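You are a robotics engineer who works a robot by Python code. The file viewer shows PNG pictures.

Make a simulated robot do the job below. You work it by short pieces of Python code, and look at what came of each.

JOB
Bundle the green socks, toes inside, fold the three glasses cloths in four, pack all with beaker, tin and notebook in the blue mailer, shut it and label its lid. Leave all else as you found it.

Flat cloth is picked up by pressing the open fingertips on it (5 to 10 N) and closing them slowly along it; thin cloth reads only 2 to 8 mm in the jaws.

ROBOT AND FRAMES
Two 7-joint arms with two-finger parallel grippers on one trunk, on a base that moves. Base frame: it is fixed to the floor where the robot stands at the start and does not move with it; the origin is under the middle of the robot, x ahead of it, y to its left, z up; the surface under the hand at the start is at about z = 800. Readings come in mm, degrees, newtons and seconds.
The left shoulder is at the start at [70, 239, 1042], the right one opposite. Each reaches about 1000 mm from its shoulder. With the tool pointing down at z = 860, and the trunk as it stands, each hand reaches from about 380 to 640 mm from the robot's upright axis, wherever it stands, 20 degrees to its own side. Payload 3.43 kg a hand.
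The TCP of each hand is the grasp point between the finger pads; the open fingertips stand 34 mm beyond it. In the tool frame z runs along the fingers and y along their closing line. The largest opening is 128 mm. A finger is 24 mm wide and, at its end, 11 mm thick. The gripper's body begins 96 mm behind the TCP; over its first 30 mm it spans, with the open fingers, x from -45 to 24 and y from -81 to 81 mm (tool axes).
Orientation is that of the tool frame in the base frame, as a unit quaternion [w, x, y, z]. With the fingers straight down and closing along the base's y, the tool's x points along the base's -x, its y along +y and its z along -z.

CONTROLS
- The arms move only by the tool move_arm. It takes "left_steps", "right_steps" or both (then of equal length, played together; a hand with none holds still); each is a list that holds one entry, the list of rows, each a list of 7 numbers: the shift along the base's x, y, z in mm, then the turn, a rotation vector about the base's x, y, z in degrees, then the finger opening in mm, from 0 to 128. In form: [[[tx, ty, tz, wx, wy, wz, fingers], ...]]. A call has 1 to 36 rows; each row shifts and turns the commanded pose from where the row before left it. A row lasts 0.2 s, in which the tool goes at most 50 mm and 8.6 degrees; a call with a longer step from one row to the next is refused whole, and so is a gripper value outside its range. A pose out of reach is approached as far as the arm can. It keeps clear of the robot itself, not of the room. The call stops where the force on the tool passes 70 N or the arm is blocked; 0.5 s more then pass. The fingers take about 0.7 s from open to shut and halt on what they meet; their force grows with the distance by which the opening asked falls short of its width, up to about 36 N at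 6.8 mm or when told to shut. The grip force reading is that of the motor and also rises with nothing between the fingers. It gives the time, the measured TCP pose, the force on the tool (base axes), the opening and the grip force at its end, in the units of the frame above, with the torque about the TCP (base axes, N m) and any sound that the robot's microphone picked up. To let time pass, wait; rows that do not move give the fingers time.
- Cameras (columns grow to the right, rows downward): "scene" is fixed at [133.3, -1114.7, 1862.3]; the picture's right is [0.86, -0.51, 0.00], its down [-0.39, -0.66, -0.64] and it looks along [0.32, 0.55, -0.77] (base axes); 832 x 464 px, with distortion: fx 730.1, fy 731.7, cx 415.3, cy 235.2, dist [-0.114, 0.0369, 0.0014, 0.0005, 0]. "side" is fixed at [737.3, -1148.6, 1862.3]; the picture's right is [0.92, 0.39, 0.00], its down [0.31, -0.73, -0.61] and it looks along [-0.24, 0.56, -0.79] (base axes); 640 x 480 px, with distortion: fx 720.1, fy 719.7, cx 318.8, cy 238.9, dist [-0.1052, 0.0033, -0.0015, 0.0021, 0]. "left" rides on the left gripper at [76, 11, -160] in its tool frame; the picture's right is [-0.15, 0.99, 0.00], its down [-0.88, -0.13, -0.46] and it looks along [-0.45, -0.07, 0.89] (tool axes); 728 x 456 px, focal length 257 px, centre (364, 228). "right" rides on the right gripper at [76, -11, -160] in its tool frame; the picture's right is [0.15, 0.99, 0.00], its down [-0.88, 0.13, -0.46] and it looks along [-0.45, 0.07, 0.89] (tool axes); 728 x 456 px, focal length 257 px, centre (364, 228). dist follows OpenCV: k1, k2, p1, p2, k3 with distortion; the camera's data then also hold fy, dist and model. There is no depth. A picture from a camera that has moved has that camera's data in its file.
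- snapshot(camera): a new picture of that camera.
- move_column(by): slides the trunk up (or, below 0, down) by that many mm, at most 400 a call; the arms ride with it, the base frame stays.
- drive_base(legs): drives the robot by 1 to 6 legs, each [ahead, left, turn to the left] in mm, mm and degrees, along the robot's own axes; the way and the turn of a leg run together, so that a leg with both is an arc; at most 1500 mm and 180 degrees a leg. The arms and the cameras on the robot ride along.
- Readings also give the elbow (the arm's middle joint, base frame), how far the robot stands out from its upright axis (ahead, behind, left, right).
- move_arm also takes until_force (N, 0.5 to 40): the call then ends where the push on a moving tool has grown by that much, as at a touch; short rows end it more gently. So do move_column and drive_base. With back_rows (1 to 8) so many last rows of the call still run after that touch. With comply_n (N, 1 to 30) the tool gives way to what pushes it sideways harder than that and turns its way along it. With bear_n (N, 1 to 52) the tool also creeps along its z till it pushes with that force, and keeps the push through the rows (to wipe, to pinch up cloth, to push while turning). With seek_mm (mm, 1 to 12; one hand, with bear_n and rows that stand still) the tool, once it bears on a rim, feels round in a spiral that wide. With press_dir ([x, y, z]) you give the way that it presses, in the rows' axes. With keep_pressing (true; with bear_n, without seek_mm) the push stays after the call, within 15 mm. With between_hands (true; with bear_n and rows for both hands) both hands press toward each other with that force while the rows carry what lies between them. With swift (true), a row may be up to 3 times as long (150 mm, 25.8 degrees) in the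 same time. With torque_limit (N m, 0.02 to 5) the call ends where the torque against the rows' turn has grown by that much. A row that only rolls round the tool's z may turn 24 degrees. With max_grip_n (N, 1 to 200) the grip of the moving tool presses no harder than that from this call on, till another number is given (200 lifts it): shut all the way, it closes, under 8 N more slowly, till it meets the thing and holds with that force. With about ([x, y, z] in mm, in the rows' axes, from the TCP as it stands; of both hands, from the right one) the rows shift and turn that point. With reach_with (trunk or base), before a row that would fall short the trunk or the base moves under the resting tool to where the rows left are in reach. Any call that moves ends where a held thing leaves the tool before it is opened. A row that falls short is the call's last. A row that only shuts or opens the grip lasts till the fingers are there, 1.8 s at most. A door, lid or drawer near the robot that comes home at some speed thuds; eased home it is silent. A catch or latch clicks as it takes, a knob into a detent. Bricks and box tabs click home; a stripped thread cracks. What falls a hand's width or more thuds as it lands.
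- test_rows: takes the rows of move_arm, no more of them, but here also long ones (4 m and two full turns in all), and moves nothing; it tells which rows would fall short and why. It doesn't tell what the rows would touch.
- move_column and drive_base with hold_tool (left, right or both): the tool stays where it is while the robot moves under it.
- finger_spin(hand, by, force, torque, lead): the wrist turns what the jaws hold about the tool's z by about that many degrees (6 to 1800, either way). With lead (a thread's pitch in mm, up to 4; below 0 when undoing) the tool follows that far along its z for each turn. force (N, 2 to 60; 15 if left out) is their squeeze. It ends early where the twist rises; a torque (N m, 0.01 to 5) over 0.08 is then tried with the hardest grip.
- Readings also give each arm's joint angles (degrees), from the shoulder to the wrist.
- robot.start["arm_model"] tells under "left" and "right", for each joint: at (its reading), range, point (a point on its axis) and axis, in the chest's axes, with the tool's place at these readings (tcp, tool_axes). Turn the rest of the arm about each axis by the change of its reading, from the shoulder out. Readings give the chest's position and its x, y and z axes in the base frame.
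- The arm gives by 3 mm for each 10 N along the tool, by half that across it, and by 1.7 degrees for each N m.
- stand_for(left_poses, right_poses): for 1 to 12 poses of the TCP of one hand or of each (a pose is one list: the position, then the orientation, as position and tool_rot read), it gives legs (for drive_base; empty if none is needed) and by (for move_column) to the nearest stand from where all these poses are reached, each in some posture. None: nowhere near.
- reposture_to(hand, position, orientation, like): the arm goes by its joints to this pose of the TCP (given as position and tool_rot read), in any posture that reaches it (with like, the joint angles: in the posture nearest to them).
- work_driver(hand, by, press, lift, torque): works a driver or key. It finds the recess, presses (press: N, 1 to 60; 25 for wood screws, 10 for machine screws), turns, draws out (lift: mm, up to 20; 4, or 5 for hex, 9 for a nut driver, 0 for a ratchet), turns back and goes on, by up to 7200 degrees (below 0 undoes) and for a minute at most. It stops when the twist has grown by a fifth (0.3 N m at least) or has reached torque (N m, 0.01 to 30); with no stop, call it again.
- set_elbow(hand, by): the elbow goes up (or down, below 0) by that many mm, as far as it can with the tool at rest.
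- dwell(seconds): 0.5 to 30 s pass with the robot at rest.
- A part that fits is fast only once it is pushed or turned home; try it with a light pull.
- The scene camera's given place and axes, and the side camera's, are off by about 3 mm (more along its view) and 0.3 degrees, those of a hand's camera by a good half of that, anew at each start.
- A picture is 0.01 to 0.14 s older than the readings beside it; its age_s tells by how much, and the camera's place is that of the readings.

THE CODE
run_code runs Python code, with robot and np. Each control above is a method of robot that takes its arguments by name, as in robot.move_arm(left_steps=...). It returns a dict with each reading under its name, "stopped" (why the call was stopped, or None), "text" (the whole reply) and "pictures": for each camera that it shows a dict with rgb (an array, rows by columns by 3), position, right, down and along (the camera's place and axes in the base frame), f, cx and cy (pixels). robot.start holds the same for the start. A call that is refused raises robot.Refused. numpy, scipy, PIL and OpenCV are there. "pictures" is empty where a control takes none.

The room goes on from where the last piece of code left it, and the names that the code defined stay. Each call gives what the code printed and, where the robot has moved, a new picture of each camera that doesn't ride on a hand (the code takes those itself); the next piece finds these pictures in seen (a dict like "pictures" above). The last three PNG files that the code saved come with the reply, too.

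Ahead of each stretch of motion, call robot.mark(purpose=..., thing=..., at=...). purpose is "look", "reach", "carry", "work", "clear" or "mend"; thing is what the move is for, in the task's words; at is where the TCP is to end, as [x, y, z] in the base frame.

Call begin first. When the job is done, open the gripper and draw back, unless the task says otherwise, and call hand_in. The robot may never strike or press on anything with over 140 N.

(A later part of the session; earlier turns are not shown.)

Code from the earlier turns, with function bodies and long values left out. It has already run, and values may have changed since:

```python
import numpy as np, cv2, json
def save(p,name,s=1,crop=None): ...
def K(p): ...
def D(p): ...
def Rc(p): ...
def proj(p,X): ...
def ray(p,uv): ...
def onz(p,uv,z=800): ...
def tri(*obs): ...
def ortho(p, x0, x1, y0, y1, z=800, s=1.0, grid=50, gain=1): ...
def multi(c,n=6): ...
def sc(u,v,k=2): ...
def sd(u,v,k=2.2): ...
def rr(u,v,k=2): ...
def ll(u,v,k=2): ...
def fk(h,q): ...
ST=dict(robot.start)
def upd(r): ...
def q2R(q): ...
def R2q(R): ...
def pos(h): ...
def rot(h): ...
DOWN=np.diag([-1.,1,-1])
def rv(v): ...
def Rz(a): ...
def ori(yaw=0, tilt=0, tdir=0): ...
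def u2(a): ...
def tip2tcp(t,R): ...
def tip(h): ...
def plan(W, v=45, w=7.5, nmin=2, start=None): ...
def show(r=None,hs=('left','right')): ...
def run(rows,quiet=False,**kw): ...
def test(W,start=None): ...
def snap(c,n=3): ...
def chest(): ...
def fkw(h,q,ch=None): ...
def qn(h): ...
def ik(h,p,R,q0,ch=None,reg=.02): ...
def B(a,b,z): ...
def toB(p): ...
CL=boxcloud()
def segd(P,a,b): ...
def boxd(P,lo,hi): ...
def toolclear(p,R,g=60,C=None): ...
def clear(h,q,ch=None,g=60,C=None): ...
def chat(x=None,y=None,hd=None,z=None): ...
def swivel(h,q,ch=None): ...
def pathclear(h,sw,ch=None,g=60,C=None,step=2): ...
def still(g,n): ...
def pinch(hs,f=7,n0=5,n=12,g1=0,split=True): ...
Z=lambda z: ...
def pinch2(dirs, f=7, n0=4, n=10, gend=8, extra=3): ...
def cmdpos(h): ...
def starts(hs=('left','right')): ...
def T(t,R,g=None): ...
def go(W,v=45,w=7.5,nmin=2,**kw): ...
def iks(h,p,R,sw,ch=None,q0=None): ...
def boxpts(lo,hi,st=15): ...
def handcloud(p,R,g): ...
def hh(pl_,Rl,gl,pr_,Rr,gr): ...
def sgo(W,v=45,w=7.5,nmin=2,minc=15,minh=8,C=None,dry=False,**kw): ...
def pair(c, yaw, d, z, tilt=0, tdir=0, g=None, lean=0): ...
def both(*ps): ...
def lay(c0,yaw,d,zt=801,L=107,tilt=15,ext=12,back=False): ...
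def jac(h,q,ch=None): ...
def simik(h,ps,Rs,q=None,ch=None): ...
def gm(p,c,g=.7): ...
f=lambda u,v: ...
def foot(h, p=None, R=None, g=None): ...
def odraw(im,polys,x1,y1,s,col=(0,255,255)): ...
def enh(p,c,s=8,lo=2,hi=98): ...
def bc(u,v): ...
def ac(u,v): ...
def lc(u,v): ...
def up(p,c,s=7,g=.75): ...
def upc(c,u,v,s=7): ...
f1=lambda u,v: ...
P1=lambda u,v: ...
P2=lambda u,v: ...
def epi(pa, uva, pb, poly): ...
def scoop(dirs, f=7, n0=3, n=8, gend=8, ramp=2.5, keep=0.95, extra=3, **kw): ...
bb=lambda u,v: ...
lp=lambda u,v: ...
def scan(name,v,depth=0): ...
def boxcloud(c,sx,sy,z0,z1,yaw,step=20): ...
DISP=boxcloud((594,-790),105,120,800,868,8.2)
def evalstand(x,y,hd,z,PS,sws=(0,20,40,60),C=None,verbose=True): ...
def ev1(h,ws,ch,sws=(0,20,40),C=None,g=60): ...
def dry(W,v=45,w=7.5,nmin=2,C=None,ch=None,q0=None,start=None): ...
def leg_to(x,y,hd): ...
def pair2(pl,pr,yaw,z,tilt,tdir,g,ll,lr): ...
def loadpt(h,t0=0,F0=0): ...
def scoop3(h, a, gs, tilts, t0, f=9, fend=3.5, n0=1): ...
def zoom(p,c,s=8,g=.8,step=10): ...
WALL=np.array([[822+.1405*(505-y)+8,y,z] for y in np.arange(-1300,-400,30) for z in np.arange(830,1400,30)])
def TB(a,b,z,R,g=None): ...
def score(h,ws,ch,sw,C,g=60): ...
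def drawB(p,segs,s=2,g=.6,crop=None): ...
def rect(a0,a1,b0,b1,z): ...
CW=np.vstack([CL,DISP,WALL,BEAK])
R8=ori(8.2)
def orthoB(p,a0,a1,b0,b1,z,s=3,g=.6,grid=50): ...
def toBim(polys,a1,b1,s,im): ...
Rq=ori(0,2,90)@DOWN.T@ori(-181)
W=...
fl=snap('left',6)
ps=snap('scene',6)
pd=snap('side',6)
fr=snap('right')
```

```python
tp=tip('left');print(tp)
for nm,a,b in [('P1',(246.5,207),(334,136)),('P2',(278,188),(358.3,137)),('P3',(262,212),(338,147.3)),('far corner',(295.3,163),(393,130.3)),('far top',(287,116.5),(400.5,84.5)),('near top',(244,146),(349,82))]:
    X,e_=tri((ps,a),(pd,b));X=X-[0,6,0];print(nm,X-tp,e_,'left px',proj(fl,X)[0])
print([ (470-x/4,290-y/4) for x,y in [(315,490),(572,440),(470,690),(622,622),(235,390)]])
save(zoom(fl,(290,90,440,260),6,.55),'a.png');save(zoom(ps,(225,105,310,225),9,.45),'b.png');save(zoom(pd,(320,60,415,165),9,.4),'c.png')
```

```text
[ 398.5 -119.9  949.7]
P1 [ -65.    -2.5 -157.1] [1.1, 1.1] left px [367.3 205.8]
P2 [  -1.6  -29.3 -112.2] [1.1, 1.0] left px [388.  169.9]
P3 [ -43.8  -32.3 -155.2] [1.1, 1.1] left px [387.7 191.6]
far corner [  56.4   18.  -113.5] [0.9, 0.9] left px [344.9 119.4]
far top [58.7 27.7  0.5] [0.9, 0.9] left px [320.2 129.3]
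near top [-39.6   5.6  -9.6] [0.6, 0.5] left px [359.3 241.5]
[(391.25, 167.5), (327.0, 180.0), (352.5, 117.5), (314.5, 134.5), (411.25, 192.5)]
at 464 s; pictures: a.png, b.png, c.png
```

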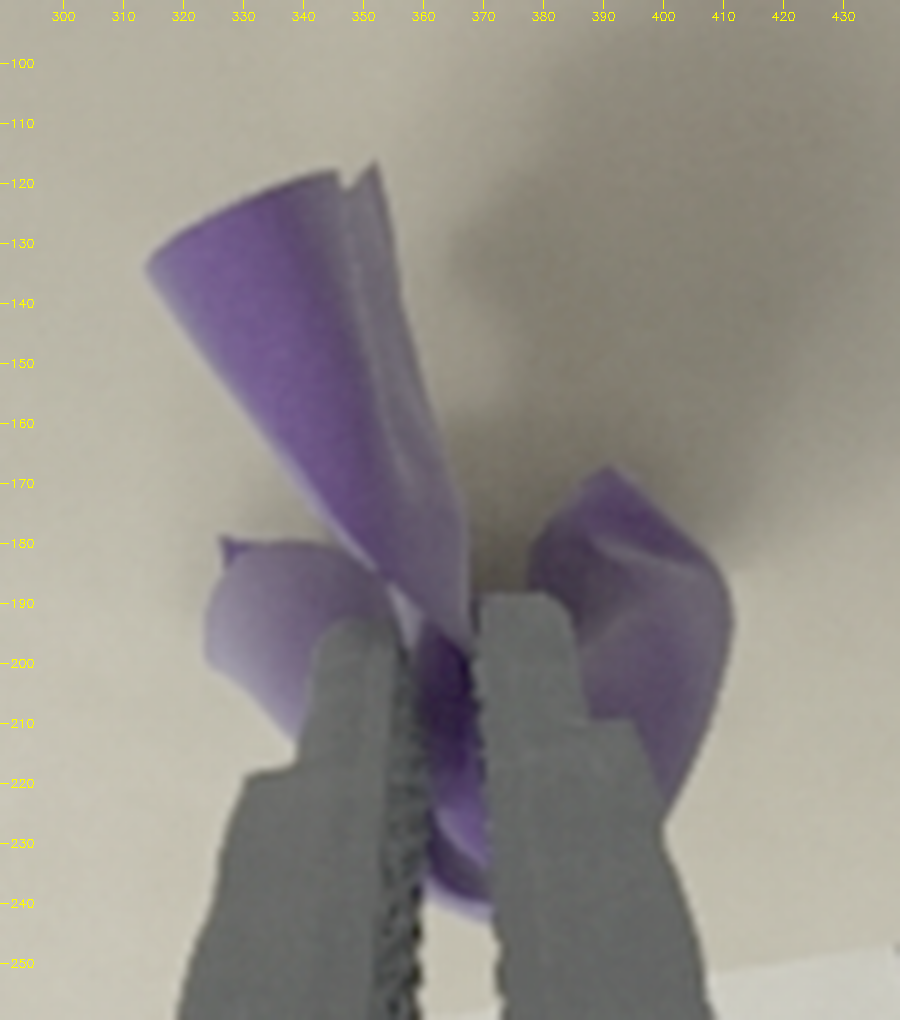

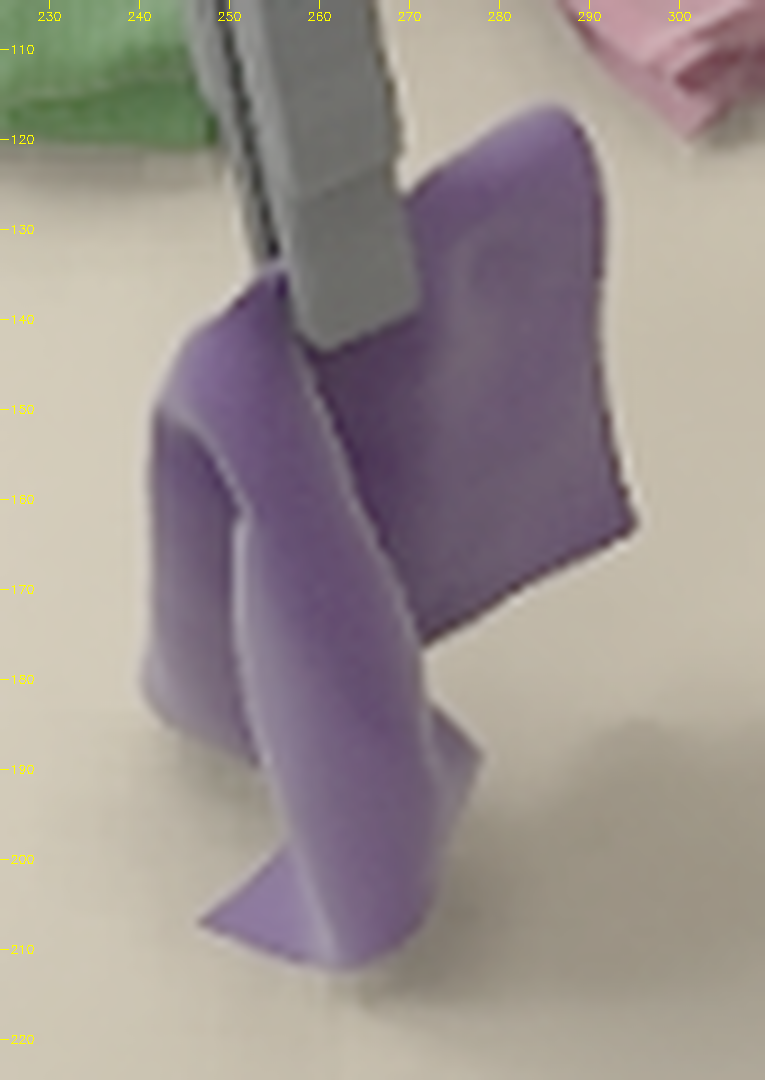

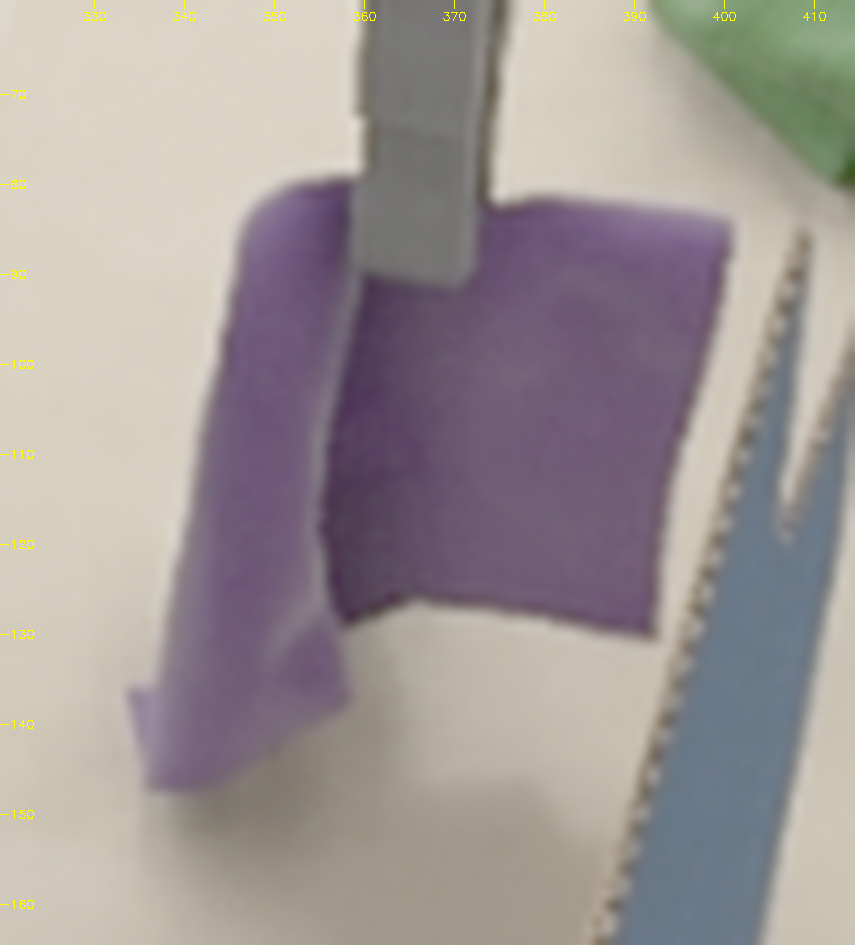

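```python
robot.mark(purpose='mend',thing='purple glasses cloth',at=[398,-110,1080])
sgo({'left':[T((398,-112,1045),ori(-174),0)]},v=30,C=CW,quiet=True)
ch=chat(107,-690,10,1391)
ev1('right',{'a':T((670,-922,1000),ori(8)),'b':T((790,-760,985),ori(8)),'c':T((838,-619,920),ori(8)),'d':T((838,-619,850),ori(8))},ch,(-10,0,10),np.vstack([CL,DISP,WALL]),96)
robot.mark(purpose='reach',thing='beaker',at=[838,-619,884])
r=upd(robot.drive_base(legs=[leg_to(105,-690,10)]));show(r);print(ST['robot x, y, heading'])
fl=snap('left',6);ps=snap('scene',6);pd=snap('side',6);fr=snap('right')
save(zoom(fl,(280,80,450,270),5,.55),'a.png');save(fr,'b.png',1.5)
```

```text
left sw 22 min ('body', 111) row 0 of 5 maxerr 0.0 qend [ 120.7   72.3 -141.   106.    92.9  -67.  -153.4]
hands (('body', 673), 0)
right -10 a:bo88(114,55) b:ca109(84,54) c:wr99(51,45) d:fo64(40,40)
right 0 a:bo88(114,58) b:ca109(84,55) c:wr99(51,46) d:fo78(40,41)
right 10 a:bo88(114,60) b:ca109(84,56) c:wr99(51,47) d:fo85(40,41)
t 467.7 stopped: None
left [ 513.9  -95.5 1079.9] z [0.0, 0.0, -1.0] y [0.13, -0.99, -0.0] F [0.5, 0.5, 0.3] w 8.8 gf 20.7 elb [193.0, -19.0, 1403.0] q [101.2, 77.0, -115.3, 106.5, 88.0, -75.4, -153.0]
right [ 671.1 -925.  1034.2] z [0.0, -0.0, -1.0] y [-0.16, 0.99, -0.0] F [0.8, 0.1, -1.1] w 94.5 gf 0.0 elb [508.0, -1222.0, 1309.0] q [69.8, 58.5, -83.5, 116.1, 75.6, -84.9, 57.8]
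[111.6, -691.9, 9.7]
at 469 s; pictures: scene, side, a.png, b.png
```

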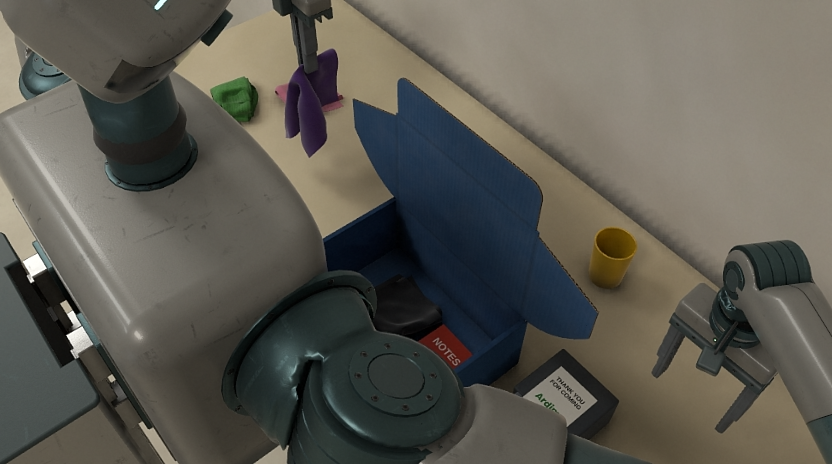

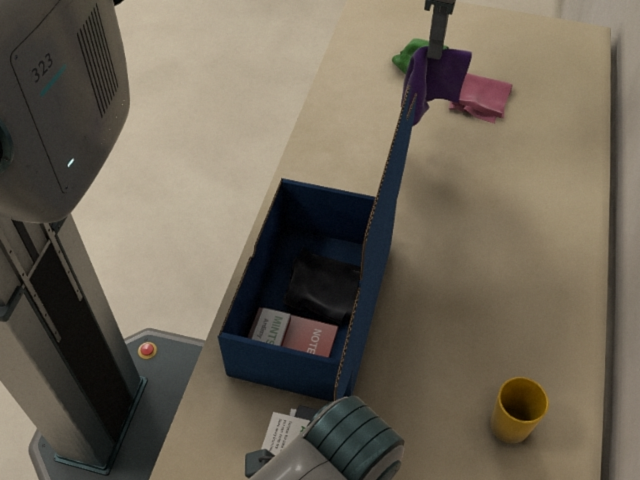

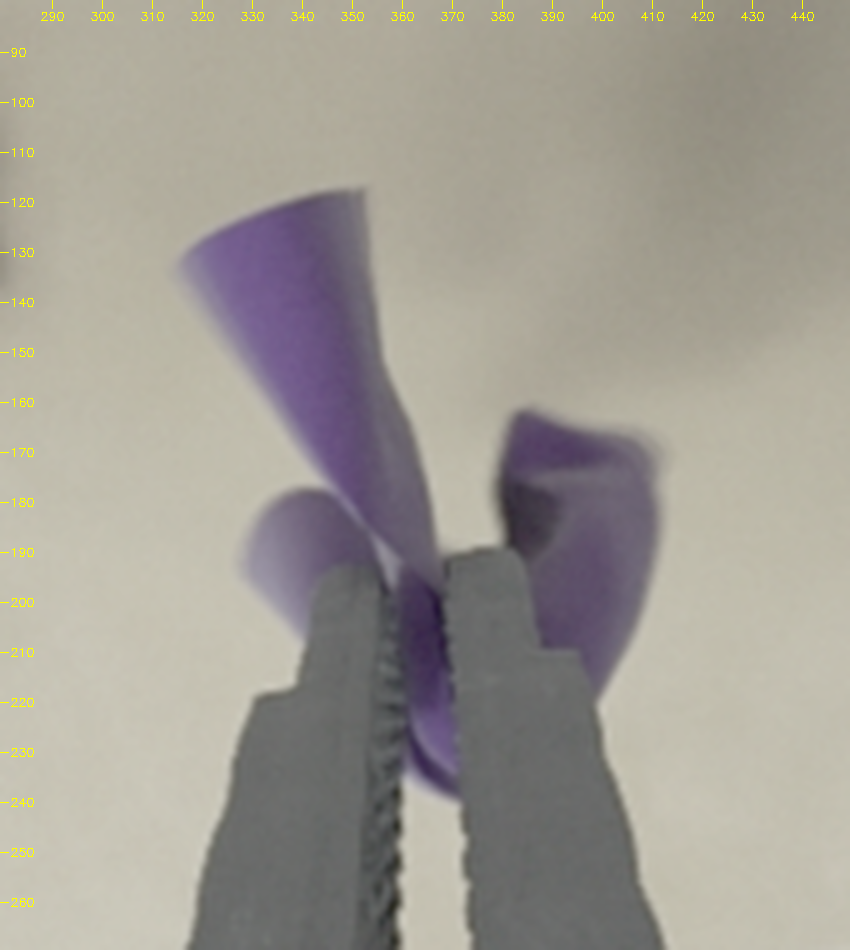

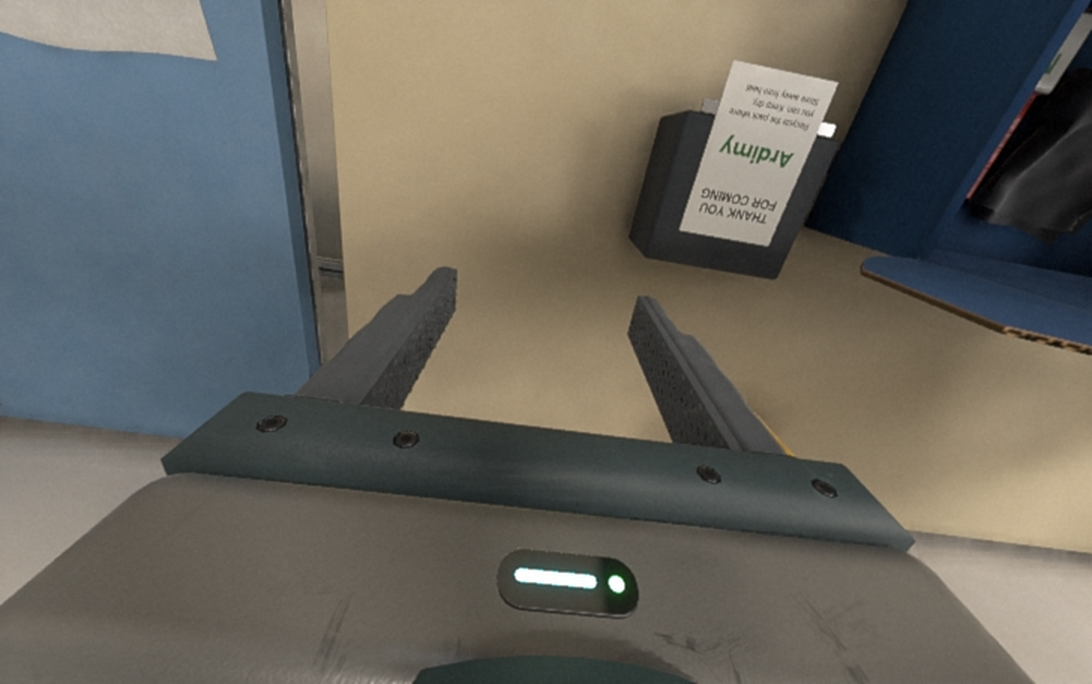

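```python
CN=np.vstack([CL,DISP,WALL]);hr=fr
W={'right':[T((775,-850,990),ori(9),96),T((828,-690,955),R8,98),T((838,-619,905),R8,98)]}
dry(W,C=CN,v=45)
sgo(W,v=45,C=CN,minc=15)
fr=snap('right');save(odraw(ortho(fr,760,920,-700,-540,886,5,50,1),foot('right'),920,-540,5),'b.png')
```

```text
right N 10 min (('body', 88), 1) sw -1->-9 qend [ 70.   7. -86.  51.  73. -79.  46.] margin [ 97.  30.  61.  28.  87.  29. 114.]
right sw -1 min ('body', 91) row 0 of 10 maxerr 0.0 qend [ 73.3   6.6 -94.1  49.7  81.1 -74.8  46.2]
hands (('body', 450), 10)
t 472.2 stopped: None
right [ 838.8 -618.9  937.8] z [0.0, 0.0, -1.0] y [-0.14, 0.99, -0.0] F [1.1, 0.1, -0.5] w 97.4 gf 0.1 elb [618.0, -872.0, 1245.0] q [69.5, 7.2, -84.0, 51.8, 71.6, -79.8, 46.3]
  | right joints allow a turn about the tool's z of: [130.0, -210.0]
at 473 s; pictures: scene, side, b.png
```

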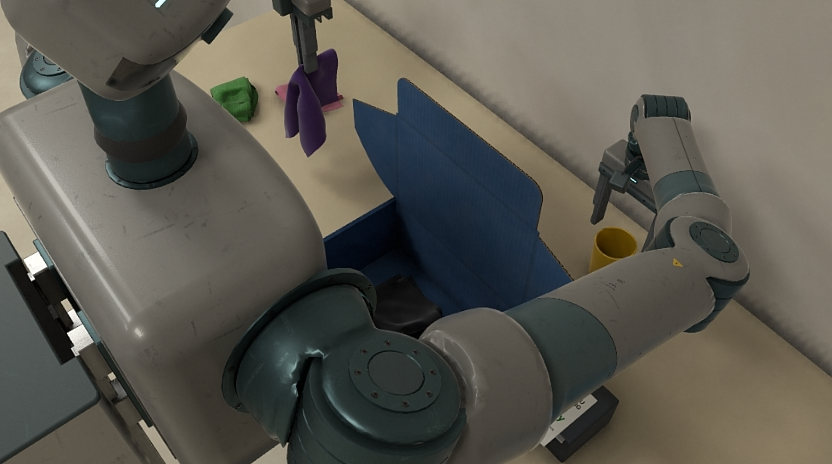

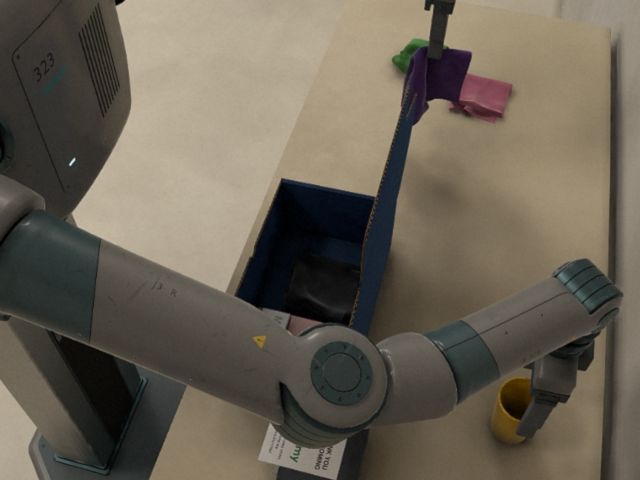

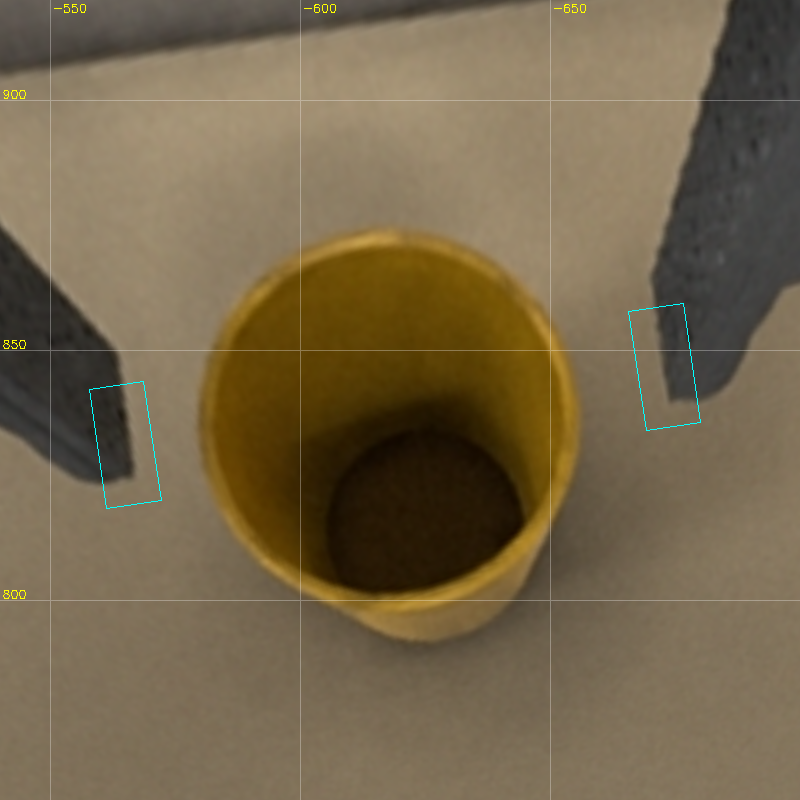

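```python
sgo({'right':[T((835.5,-618.3,852),R8,92)]},v=25,C=CN,quiet=True)
robot.mark(purpose='work',thing='beaker',at=[836,-618,886])
r=run({'right':still(0,4)},max_grip_n=9)
W={'right':[T((835,-625,905),R8,0),T((815,-740,985),R8,0),T((750,-890,1020),R8,0),T((640,-985,1030),R8,0)]}
dry(W,C=CN,v=42)
robot.mark(purpose='carry',thing='beaker',at=[490,-613,900])
sgo(W,v=42,C=CN,minc=15)
fr=snap('right');save(fr,'b.png',1.5)
```

```text
right sw -11 min ('fore', 67) row 4 of 4 maxerr 0.0 qend [ 66.    4.  -85.   43.1  71.2 -74.7  41.9]
hands (('body', 450), 0)
t 477.9 stopped: None
right [ 836.2 -618.4  887.5] z [-0.0, -0.0, -1.0] y [-0.14, 0.99, -0.0] F [0.6, 0.6, 0.1] w 73.1 gf 11.5 elb [606.0, -852.0, 1224.0] q [66.6, 4.4, -85.9, 44.4, 71.6, -75.0, 42.9]
  | left_mean force: [-0.91, -0.85, -0.44]
  | right_mean force: [0.42, 0.31, -0.23]
  | right joints allow a turn about the tool's z of: [130.0, -210.0]
right N 14 min (('fore', 71), 0) sw -10->1 qend [ 70.  69. -81. 122.  79. -85.  54.] margin [ 96.  27.  61.  22.  85.  27. 118.]
right sw -10 min ('fore', 69) row 0 of 14 maxerr 0.0 qend [ 49.3  65.5 -55.1 121.4  75.1 -95.3  51.4]
hands (('body', 453), 2)
t 481.9 stopped: None
right [ 639.8 -985.  1063.2] z [-0.0, 0.0, -1.0] y [-0.14, 0.99, 0.0] F [0.4, 0.1, -1.3] w 73.1 gf 11.0 elb [454.0, -1270.0, 1332.0] q [69.5, 68.6, -80.5, 122.1, 78.6, -85.5, 54.6]
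  | right joints allow a turn about the tool's z of: [120.0, -220.0]
at 482 s; pictures: scene, side, b.png
```

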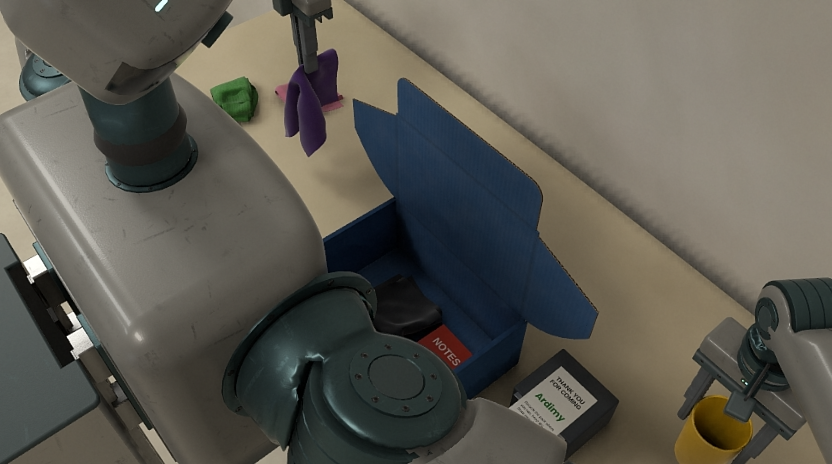

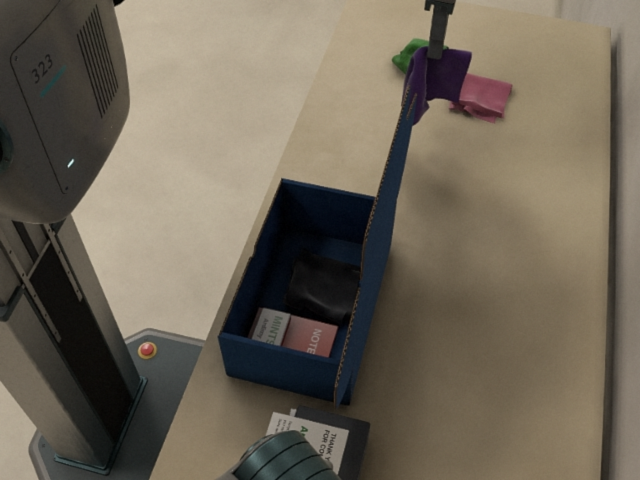

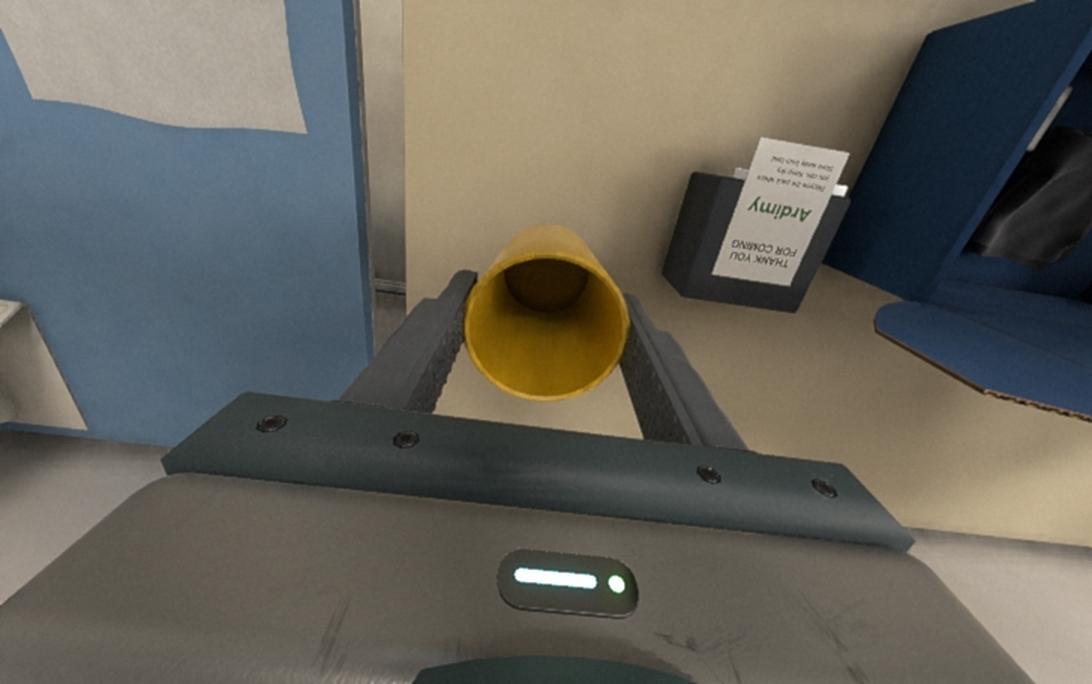

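```python
def legs_via(pts):
    keep=ST['robot x, y, heading'];L=[]
    for p in pts: L.append(leg_to(*p));ST['robot x, y, heading']=list(p)
    ST['robot x, y, heading']=keep;return L
L=legs_via([(-30,-655,8),(-32,-280,5)]);print(L)
r=upd(robot.drive_base(legs=L));show(r);print(ST['robot x, y, heading'],toB(tip('right')))
fl=snap('left');fr=snap('right',5);save(gm(fr,(0,0,728,456),.7),'b.png',1.8);save(fl,'a.png',1.5)
```

```text
[[-134.24210779243958, 58.247724460422965, -1.6999999999999993], [40.468684092992255, 372.8584430379925, -3.0]]
t 485.7 stopped: None
left [ 414.7  285.2 1081.3] z [-0.0, 0.01, -1.0] y [0.05, -1.0, -0.01] F [-0.7, 0.6, 0.1] w 8.8 gf 20.8 elb [100.0, 388.0, 1403.0] q [101.6, 76.9, -115.6, 106.4, 88.2, -75.5, -153.0]
right [ 472.9 -610.8 1062.6] z [-0.0, 0.01, -1.0] y [-0.07, 1.0, 0.01] F [0.6, 0.1, -1.8] w 73.1 gf 10.7 elb [266.0, -879.0, 1332.0] q [69.5, 68.7, -80.4, 122.1, 78.6, -85.6, 54.6]
[-35.1, -274.5, 5.6] [-106.4  -78.2  228.6]
at 487 s; pictures: scene, side, b.png, a.png
```

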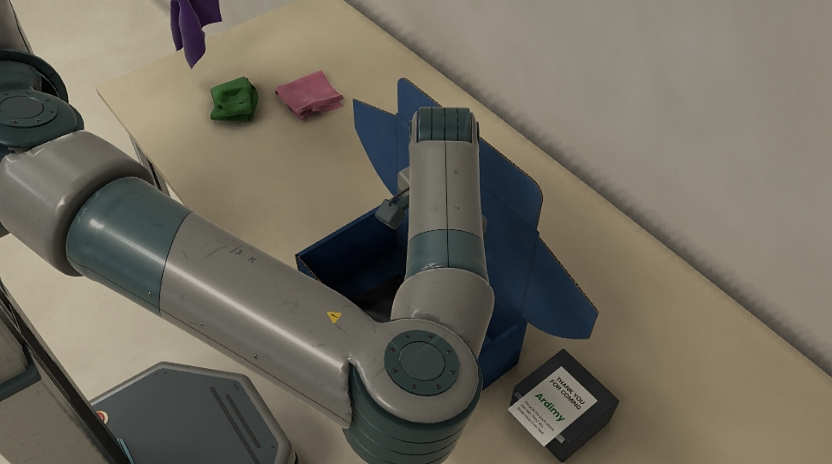

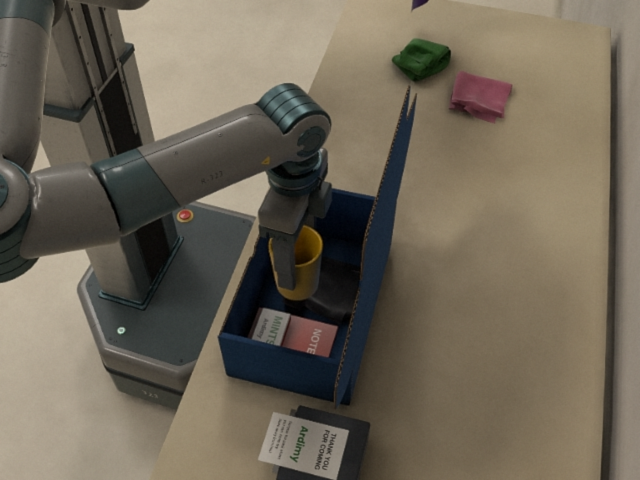

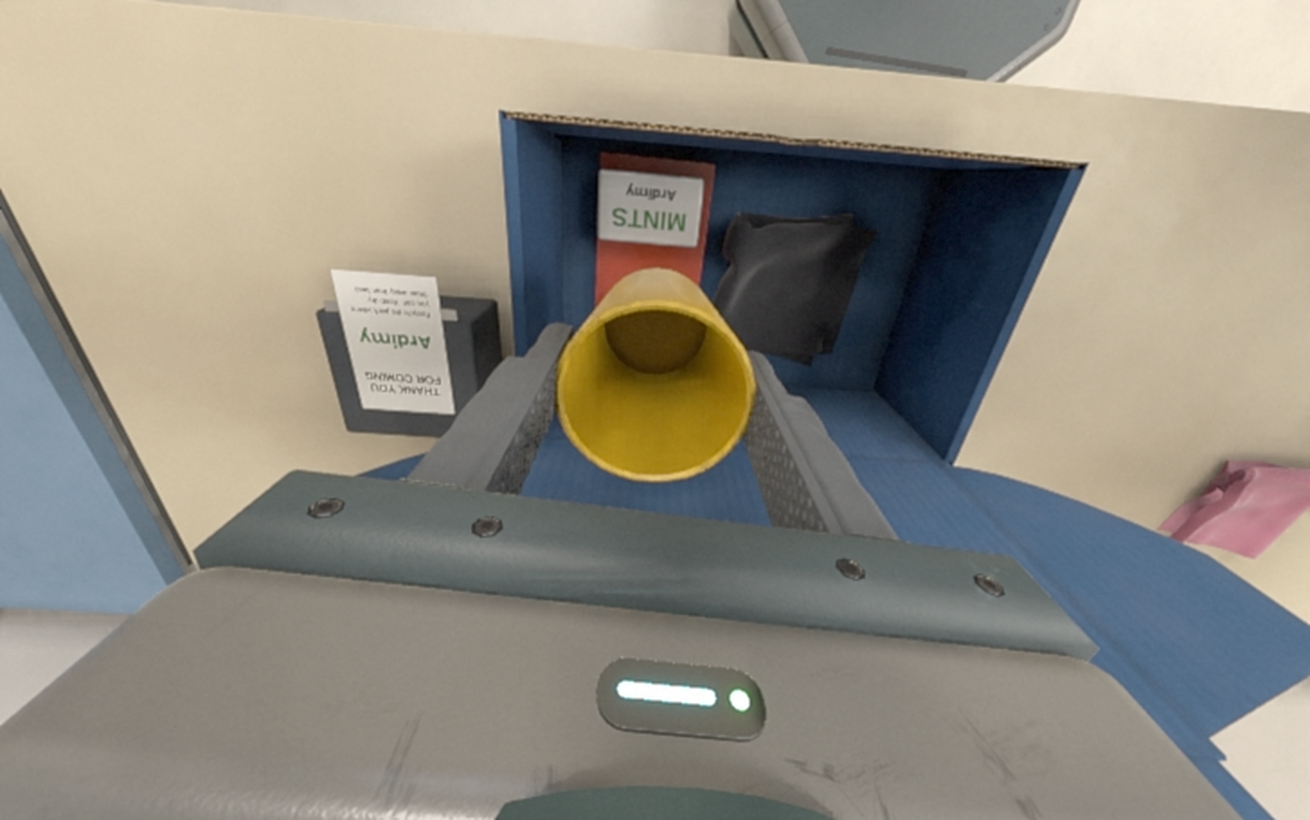

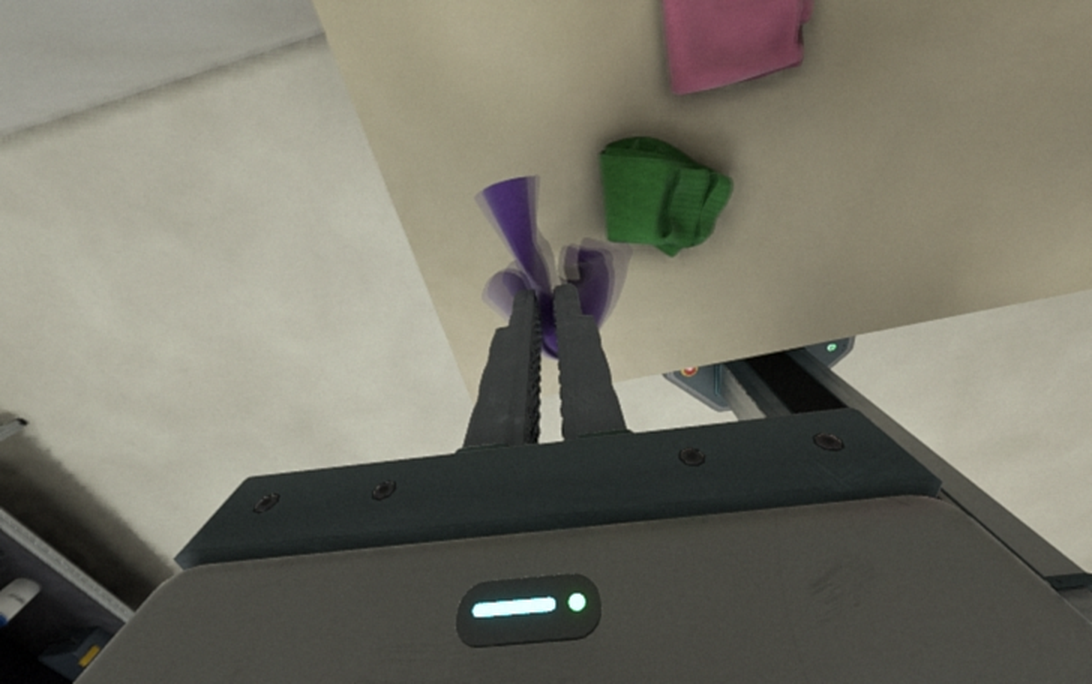

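```python
print(toB(onz(fr,(333,139.5),831)),toB(onz(fr,(387,137.5),831)))
W={'right':[TB(-91,-81,150,R8,0),TB(-90,-82,76,R8,0)]}
robot.mark(purpose='carry',thing='beaker',at=[490,-612,903])
sgo(W,v=35,C=CN,minc=10)
r=run({'right':[[0,0,-4,0,0,0,0]]*3},until_force=3);print(toB(tip('right')))
```

```text
[-123.7 -122.5   31. ] [-132.2  -44.3   31. ]
right sw 0 min ('wrist', 40) row 4 of 6 maxerr 0.0 qend [ 46.9  60.7 -72.5 107.8  64.1 -76.7  44. ]
hands (('body', 735), 2)
t 489.8 stopped: None
right [ 489.1 -608.7  910.8] z [0.0, -0.0, -1.0] y [-0.14, 0.99, -0.0] F [0.7, 0.2, -1.1] w 73.1 gf 10.5 elb [284.0, -852.0, 1269.0] q [57.6, 61.9, -86.9, 108.9, 66.1, -71.1, 47.8]
  | right joints allow a turn about the tool's z of: [130.0, -220.0]
t 491.2 stopped: stopped in row 3 (right hand): the force on the tool changed by as much as was asked; the commanded pose now lies on the row's line, as far along as the tool got
right [ 488.8 -609.5  902.4] z [0.0, -0.0, -1.0] y [-0.14, 0.99, -0.0] F [0.5, 0.2, -1.0] w 73.1 gf 10.6 elb [283.0, -851.0, 1265.0] q [56.8, 61.6, -87.0, 108.1, 65.6, -70.4, 47.6]
  | right joints allow a turn about the tool's z of: [130.0, -220.0]
  | stopped in row 3 (right hand): the force on the tool changed by as much as was asked; the commanded pose now lies on the row's line, as far along as the tool got
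[-90.4 -79.6  68.4]
at 491 s; pictures: scene, side
```

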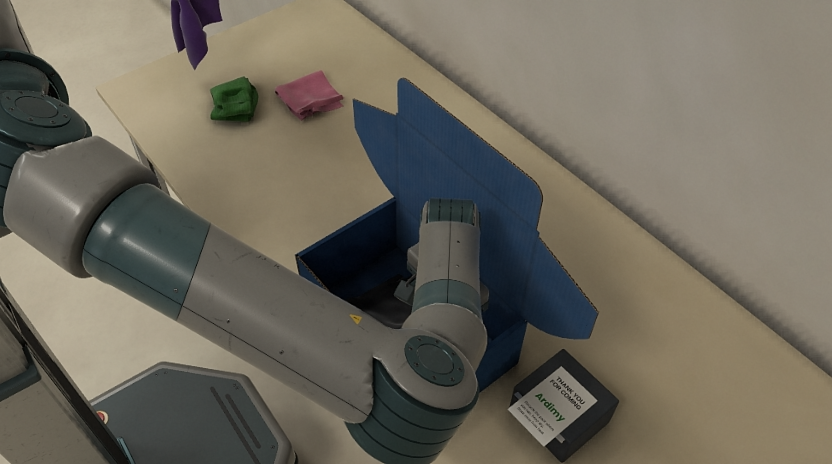

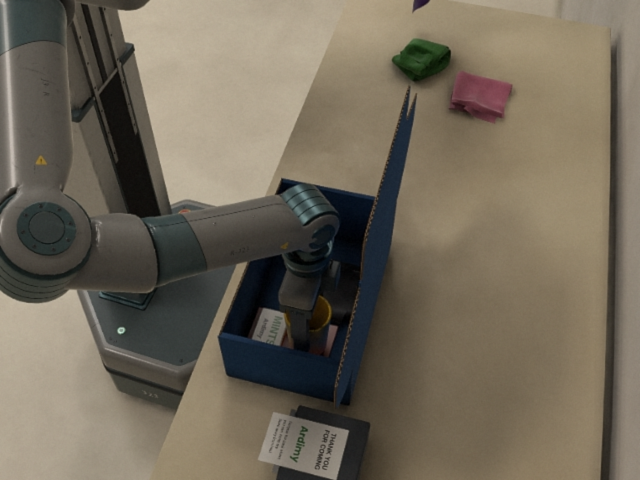

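```python
robot.mark(purpose='clear',thing='beaker',at=[400,-400,1030])
r=run({'right':still(87,2)},quiet=True)
W={'right':[TB(-90,-80,135,R8,88),TB(-115,-20,195,ori(20),70),T((400,-400,1000),ori(50),45)],
   'left':[T((420,270,1047),ori(-178),0),T((440,200,1047),ori(-178),0),T((460,120,1047),ori(-178),0)]}
dry(W,C=CN,v=42)
sgo(W,v=42,C=CN,minc=10)
fr=snap('right',4);save(orthoB(fr,-220,10,-170,170,7,3,.5),'a.png')
robot.mark(purpose='reach',thing='pink glasses cloth',at=[530,105,840])
r=upd(robot.drive_base(legs=[leg_to(25,15,0)]));show(r);print(ST['robot x, y, heading'])
fl=snap('left',2);fr=snap('right',4);save(fr,'b.png',1.5)
```

```text
right N 9 min (('fing', 22), 0) sw 8->-6 qend [ 69.  42. -87. 132.  71. -92.  45.] margin [101.  65.  60.  12.  90.  23. 124.]
left N 9 min (('body', 316), 9) sw 12->14 qend [  99.   59. -114.  114.   87.  -73. -129.] margin [68. 70. 31. 30. 76. 39. 19.]
right sw 8 min ('fing', 21) row 0 of 9 maxerr 0.0 qend [  83.4   40.7 -105.3  132.    72.9  -78.9   48.9]
left sw 12 min ('body', 315) row 9 of 9 maxerr 0.0 qend [  95.5   59.5 -109.4  114.    86.5  -75.6 -128.8]
hands (('body', 352), 9)
t 495.5 stopped: None
right [ 400.3 -399.4 1032.7] z [-0.0, -0.0, -1.0] y [-0.77, 0.64, 0.0] F [0.5, 0.4, -0.8] w 47.5 gf 0.1 elb [396.0, -739.0, 1267.0] q [68.2, 41.6, -86.9, 132.4, 70.2, -92.4, 45.2]
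left [ 460.   120.1 1080.9] z [-0.0, 0.0, -1.0] y [0.03, -1.0, -0.0] F [-0.8, -0.4, -0.3] w 8.8 gf 20.6 elb [221.0, 342.0, 1414.9] q [98.3, 59.4, -113.1, 114.6, 87.0, -73.9, -128.5]
  | left joints allow a turn about the tool's z of: [40.0, -300.0]
  | right joints allow a turn about the tool's z of: [130.0, -220.0]
t 498.4 stopped: None
left [ 558.7  351.4 1082.5] z [-0.0, 0.01, -1.0] y [-0.06, -1.0, -0.01] F [-1.3, -0.4, 0.0] w 8.8 gf 21.1 elb [344.0, 598.0, 1415.0] q [98.3, 59.4, -113.1, 114.7, 87.0, -73.9, -128.4]
right [ 448.2 -159.4 1033. ] z [-0.0, 0.0, -1.0] y [-0.7, 0.71, 0.0] F [0.9, -0.2, -1.2] w 44.9 gf 0.1 elb [412.0, -495.0, 1267.0] q [68.2, 41.6, -86.9, 132.5, 70.2, -92.5, 45.3]
[26.7, 3.2, -0.2]
at 500 s; pictures: scene, side, a.png, b.png
```

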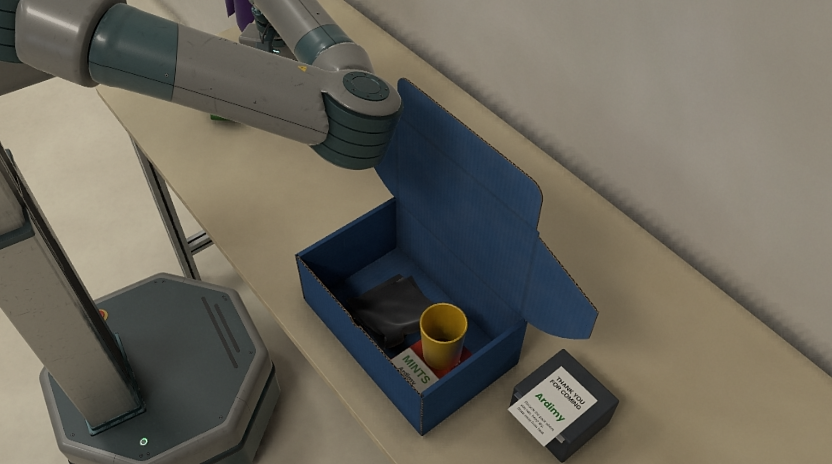

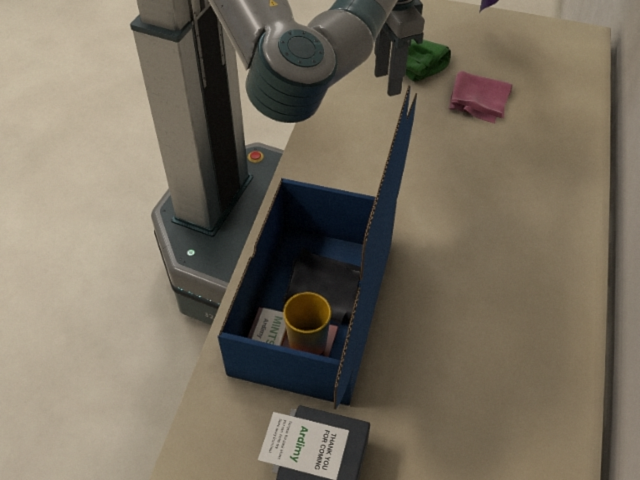

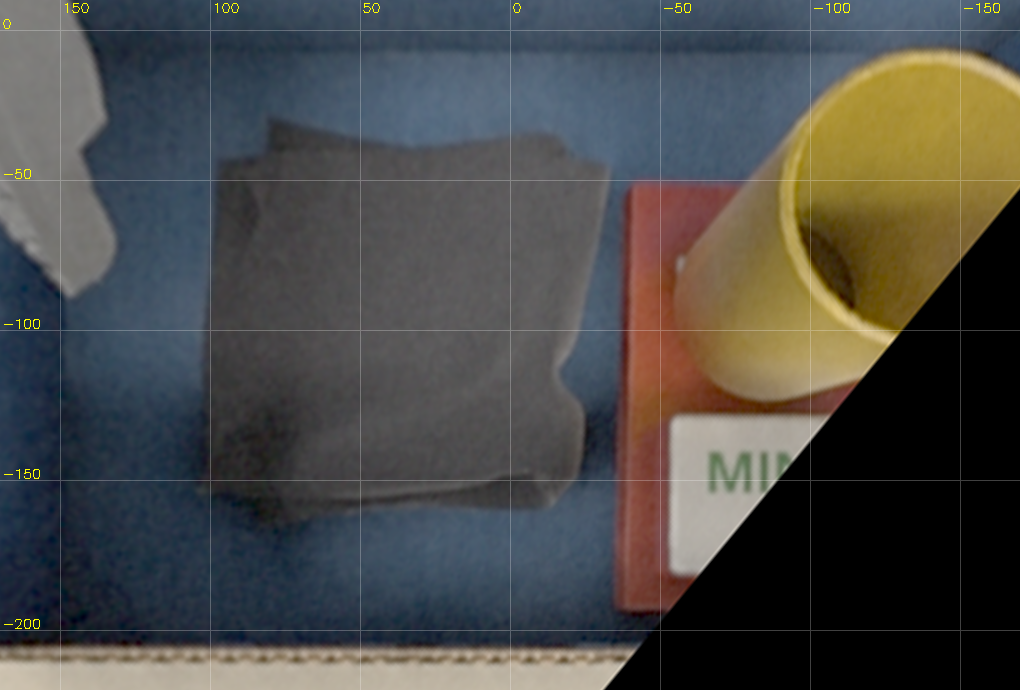

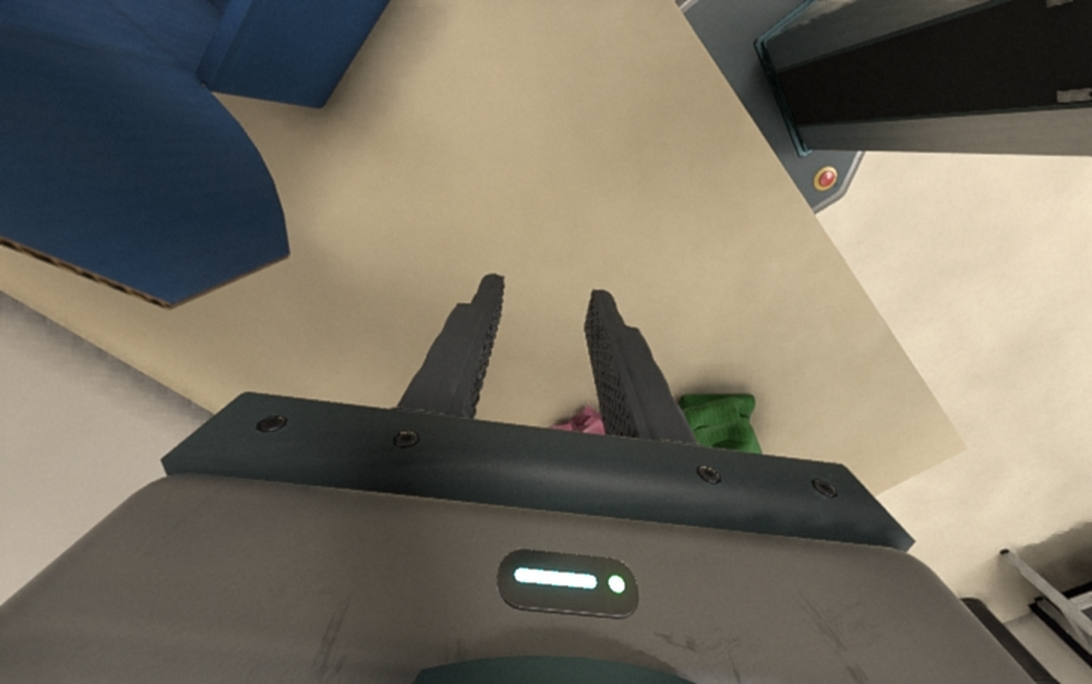

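```python
W={'right':[T((490,0,965),ori(72),42),T((530,98,885),ori(90),40)]}
dry(W,C=CN,v=42)
sgo(W,v=42,C=CN,minc=10)
fr=snap('right',6);fl=snap('left',4);ps=snap('scene',6);pd=snap('side',6)
save(odraw(ortho(fr,460,680,0,220,804,4.5,50,1.2),foot('right'),680,220,4.5),'a.png');save(up(fr,(220,80,460,300),4,.7),'b.png');save(np.hstack([zoom(ps,(265,55,355,130),9,.7),zoom(pd,(435,60,525,135),9,.7)]),'c.png')
```

```text
right N 9 min (('upper', 19), 5) sw -6->-9 qend [ 66.   4. -97.  89.  66. -82.  -2.] margin [101.  27.  50.  12.  94.  22. 127.]
right sw -6 min ('fore', 26) row 4 of 9 maxerr 0.0 qend [ 67.8   3.7 -98.9  89.   67.7 -80.   -1.3]
hands (('wrist', 124), 9)
t 503.5 stopped: None
right [530.8  99.2 919.5] z [-0.0, -0.0, -1.0] y [-1.0, -0.0, 0.0] F [0.5, 0.2, -0.3] w 39.1 gf 0.1 elb [488.0, -233.0, 1216.0] q [66.3, 4.1, -96.5, 90.0, 66.0, -82.4, -1.6]
  | right joints allow a turn about the tool's z of: [210.0, -170.0]
at 504 s; pictures: scene, side, a.png, b.png, c.png
```

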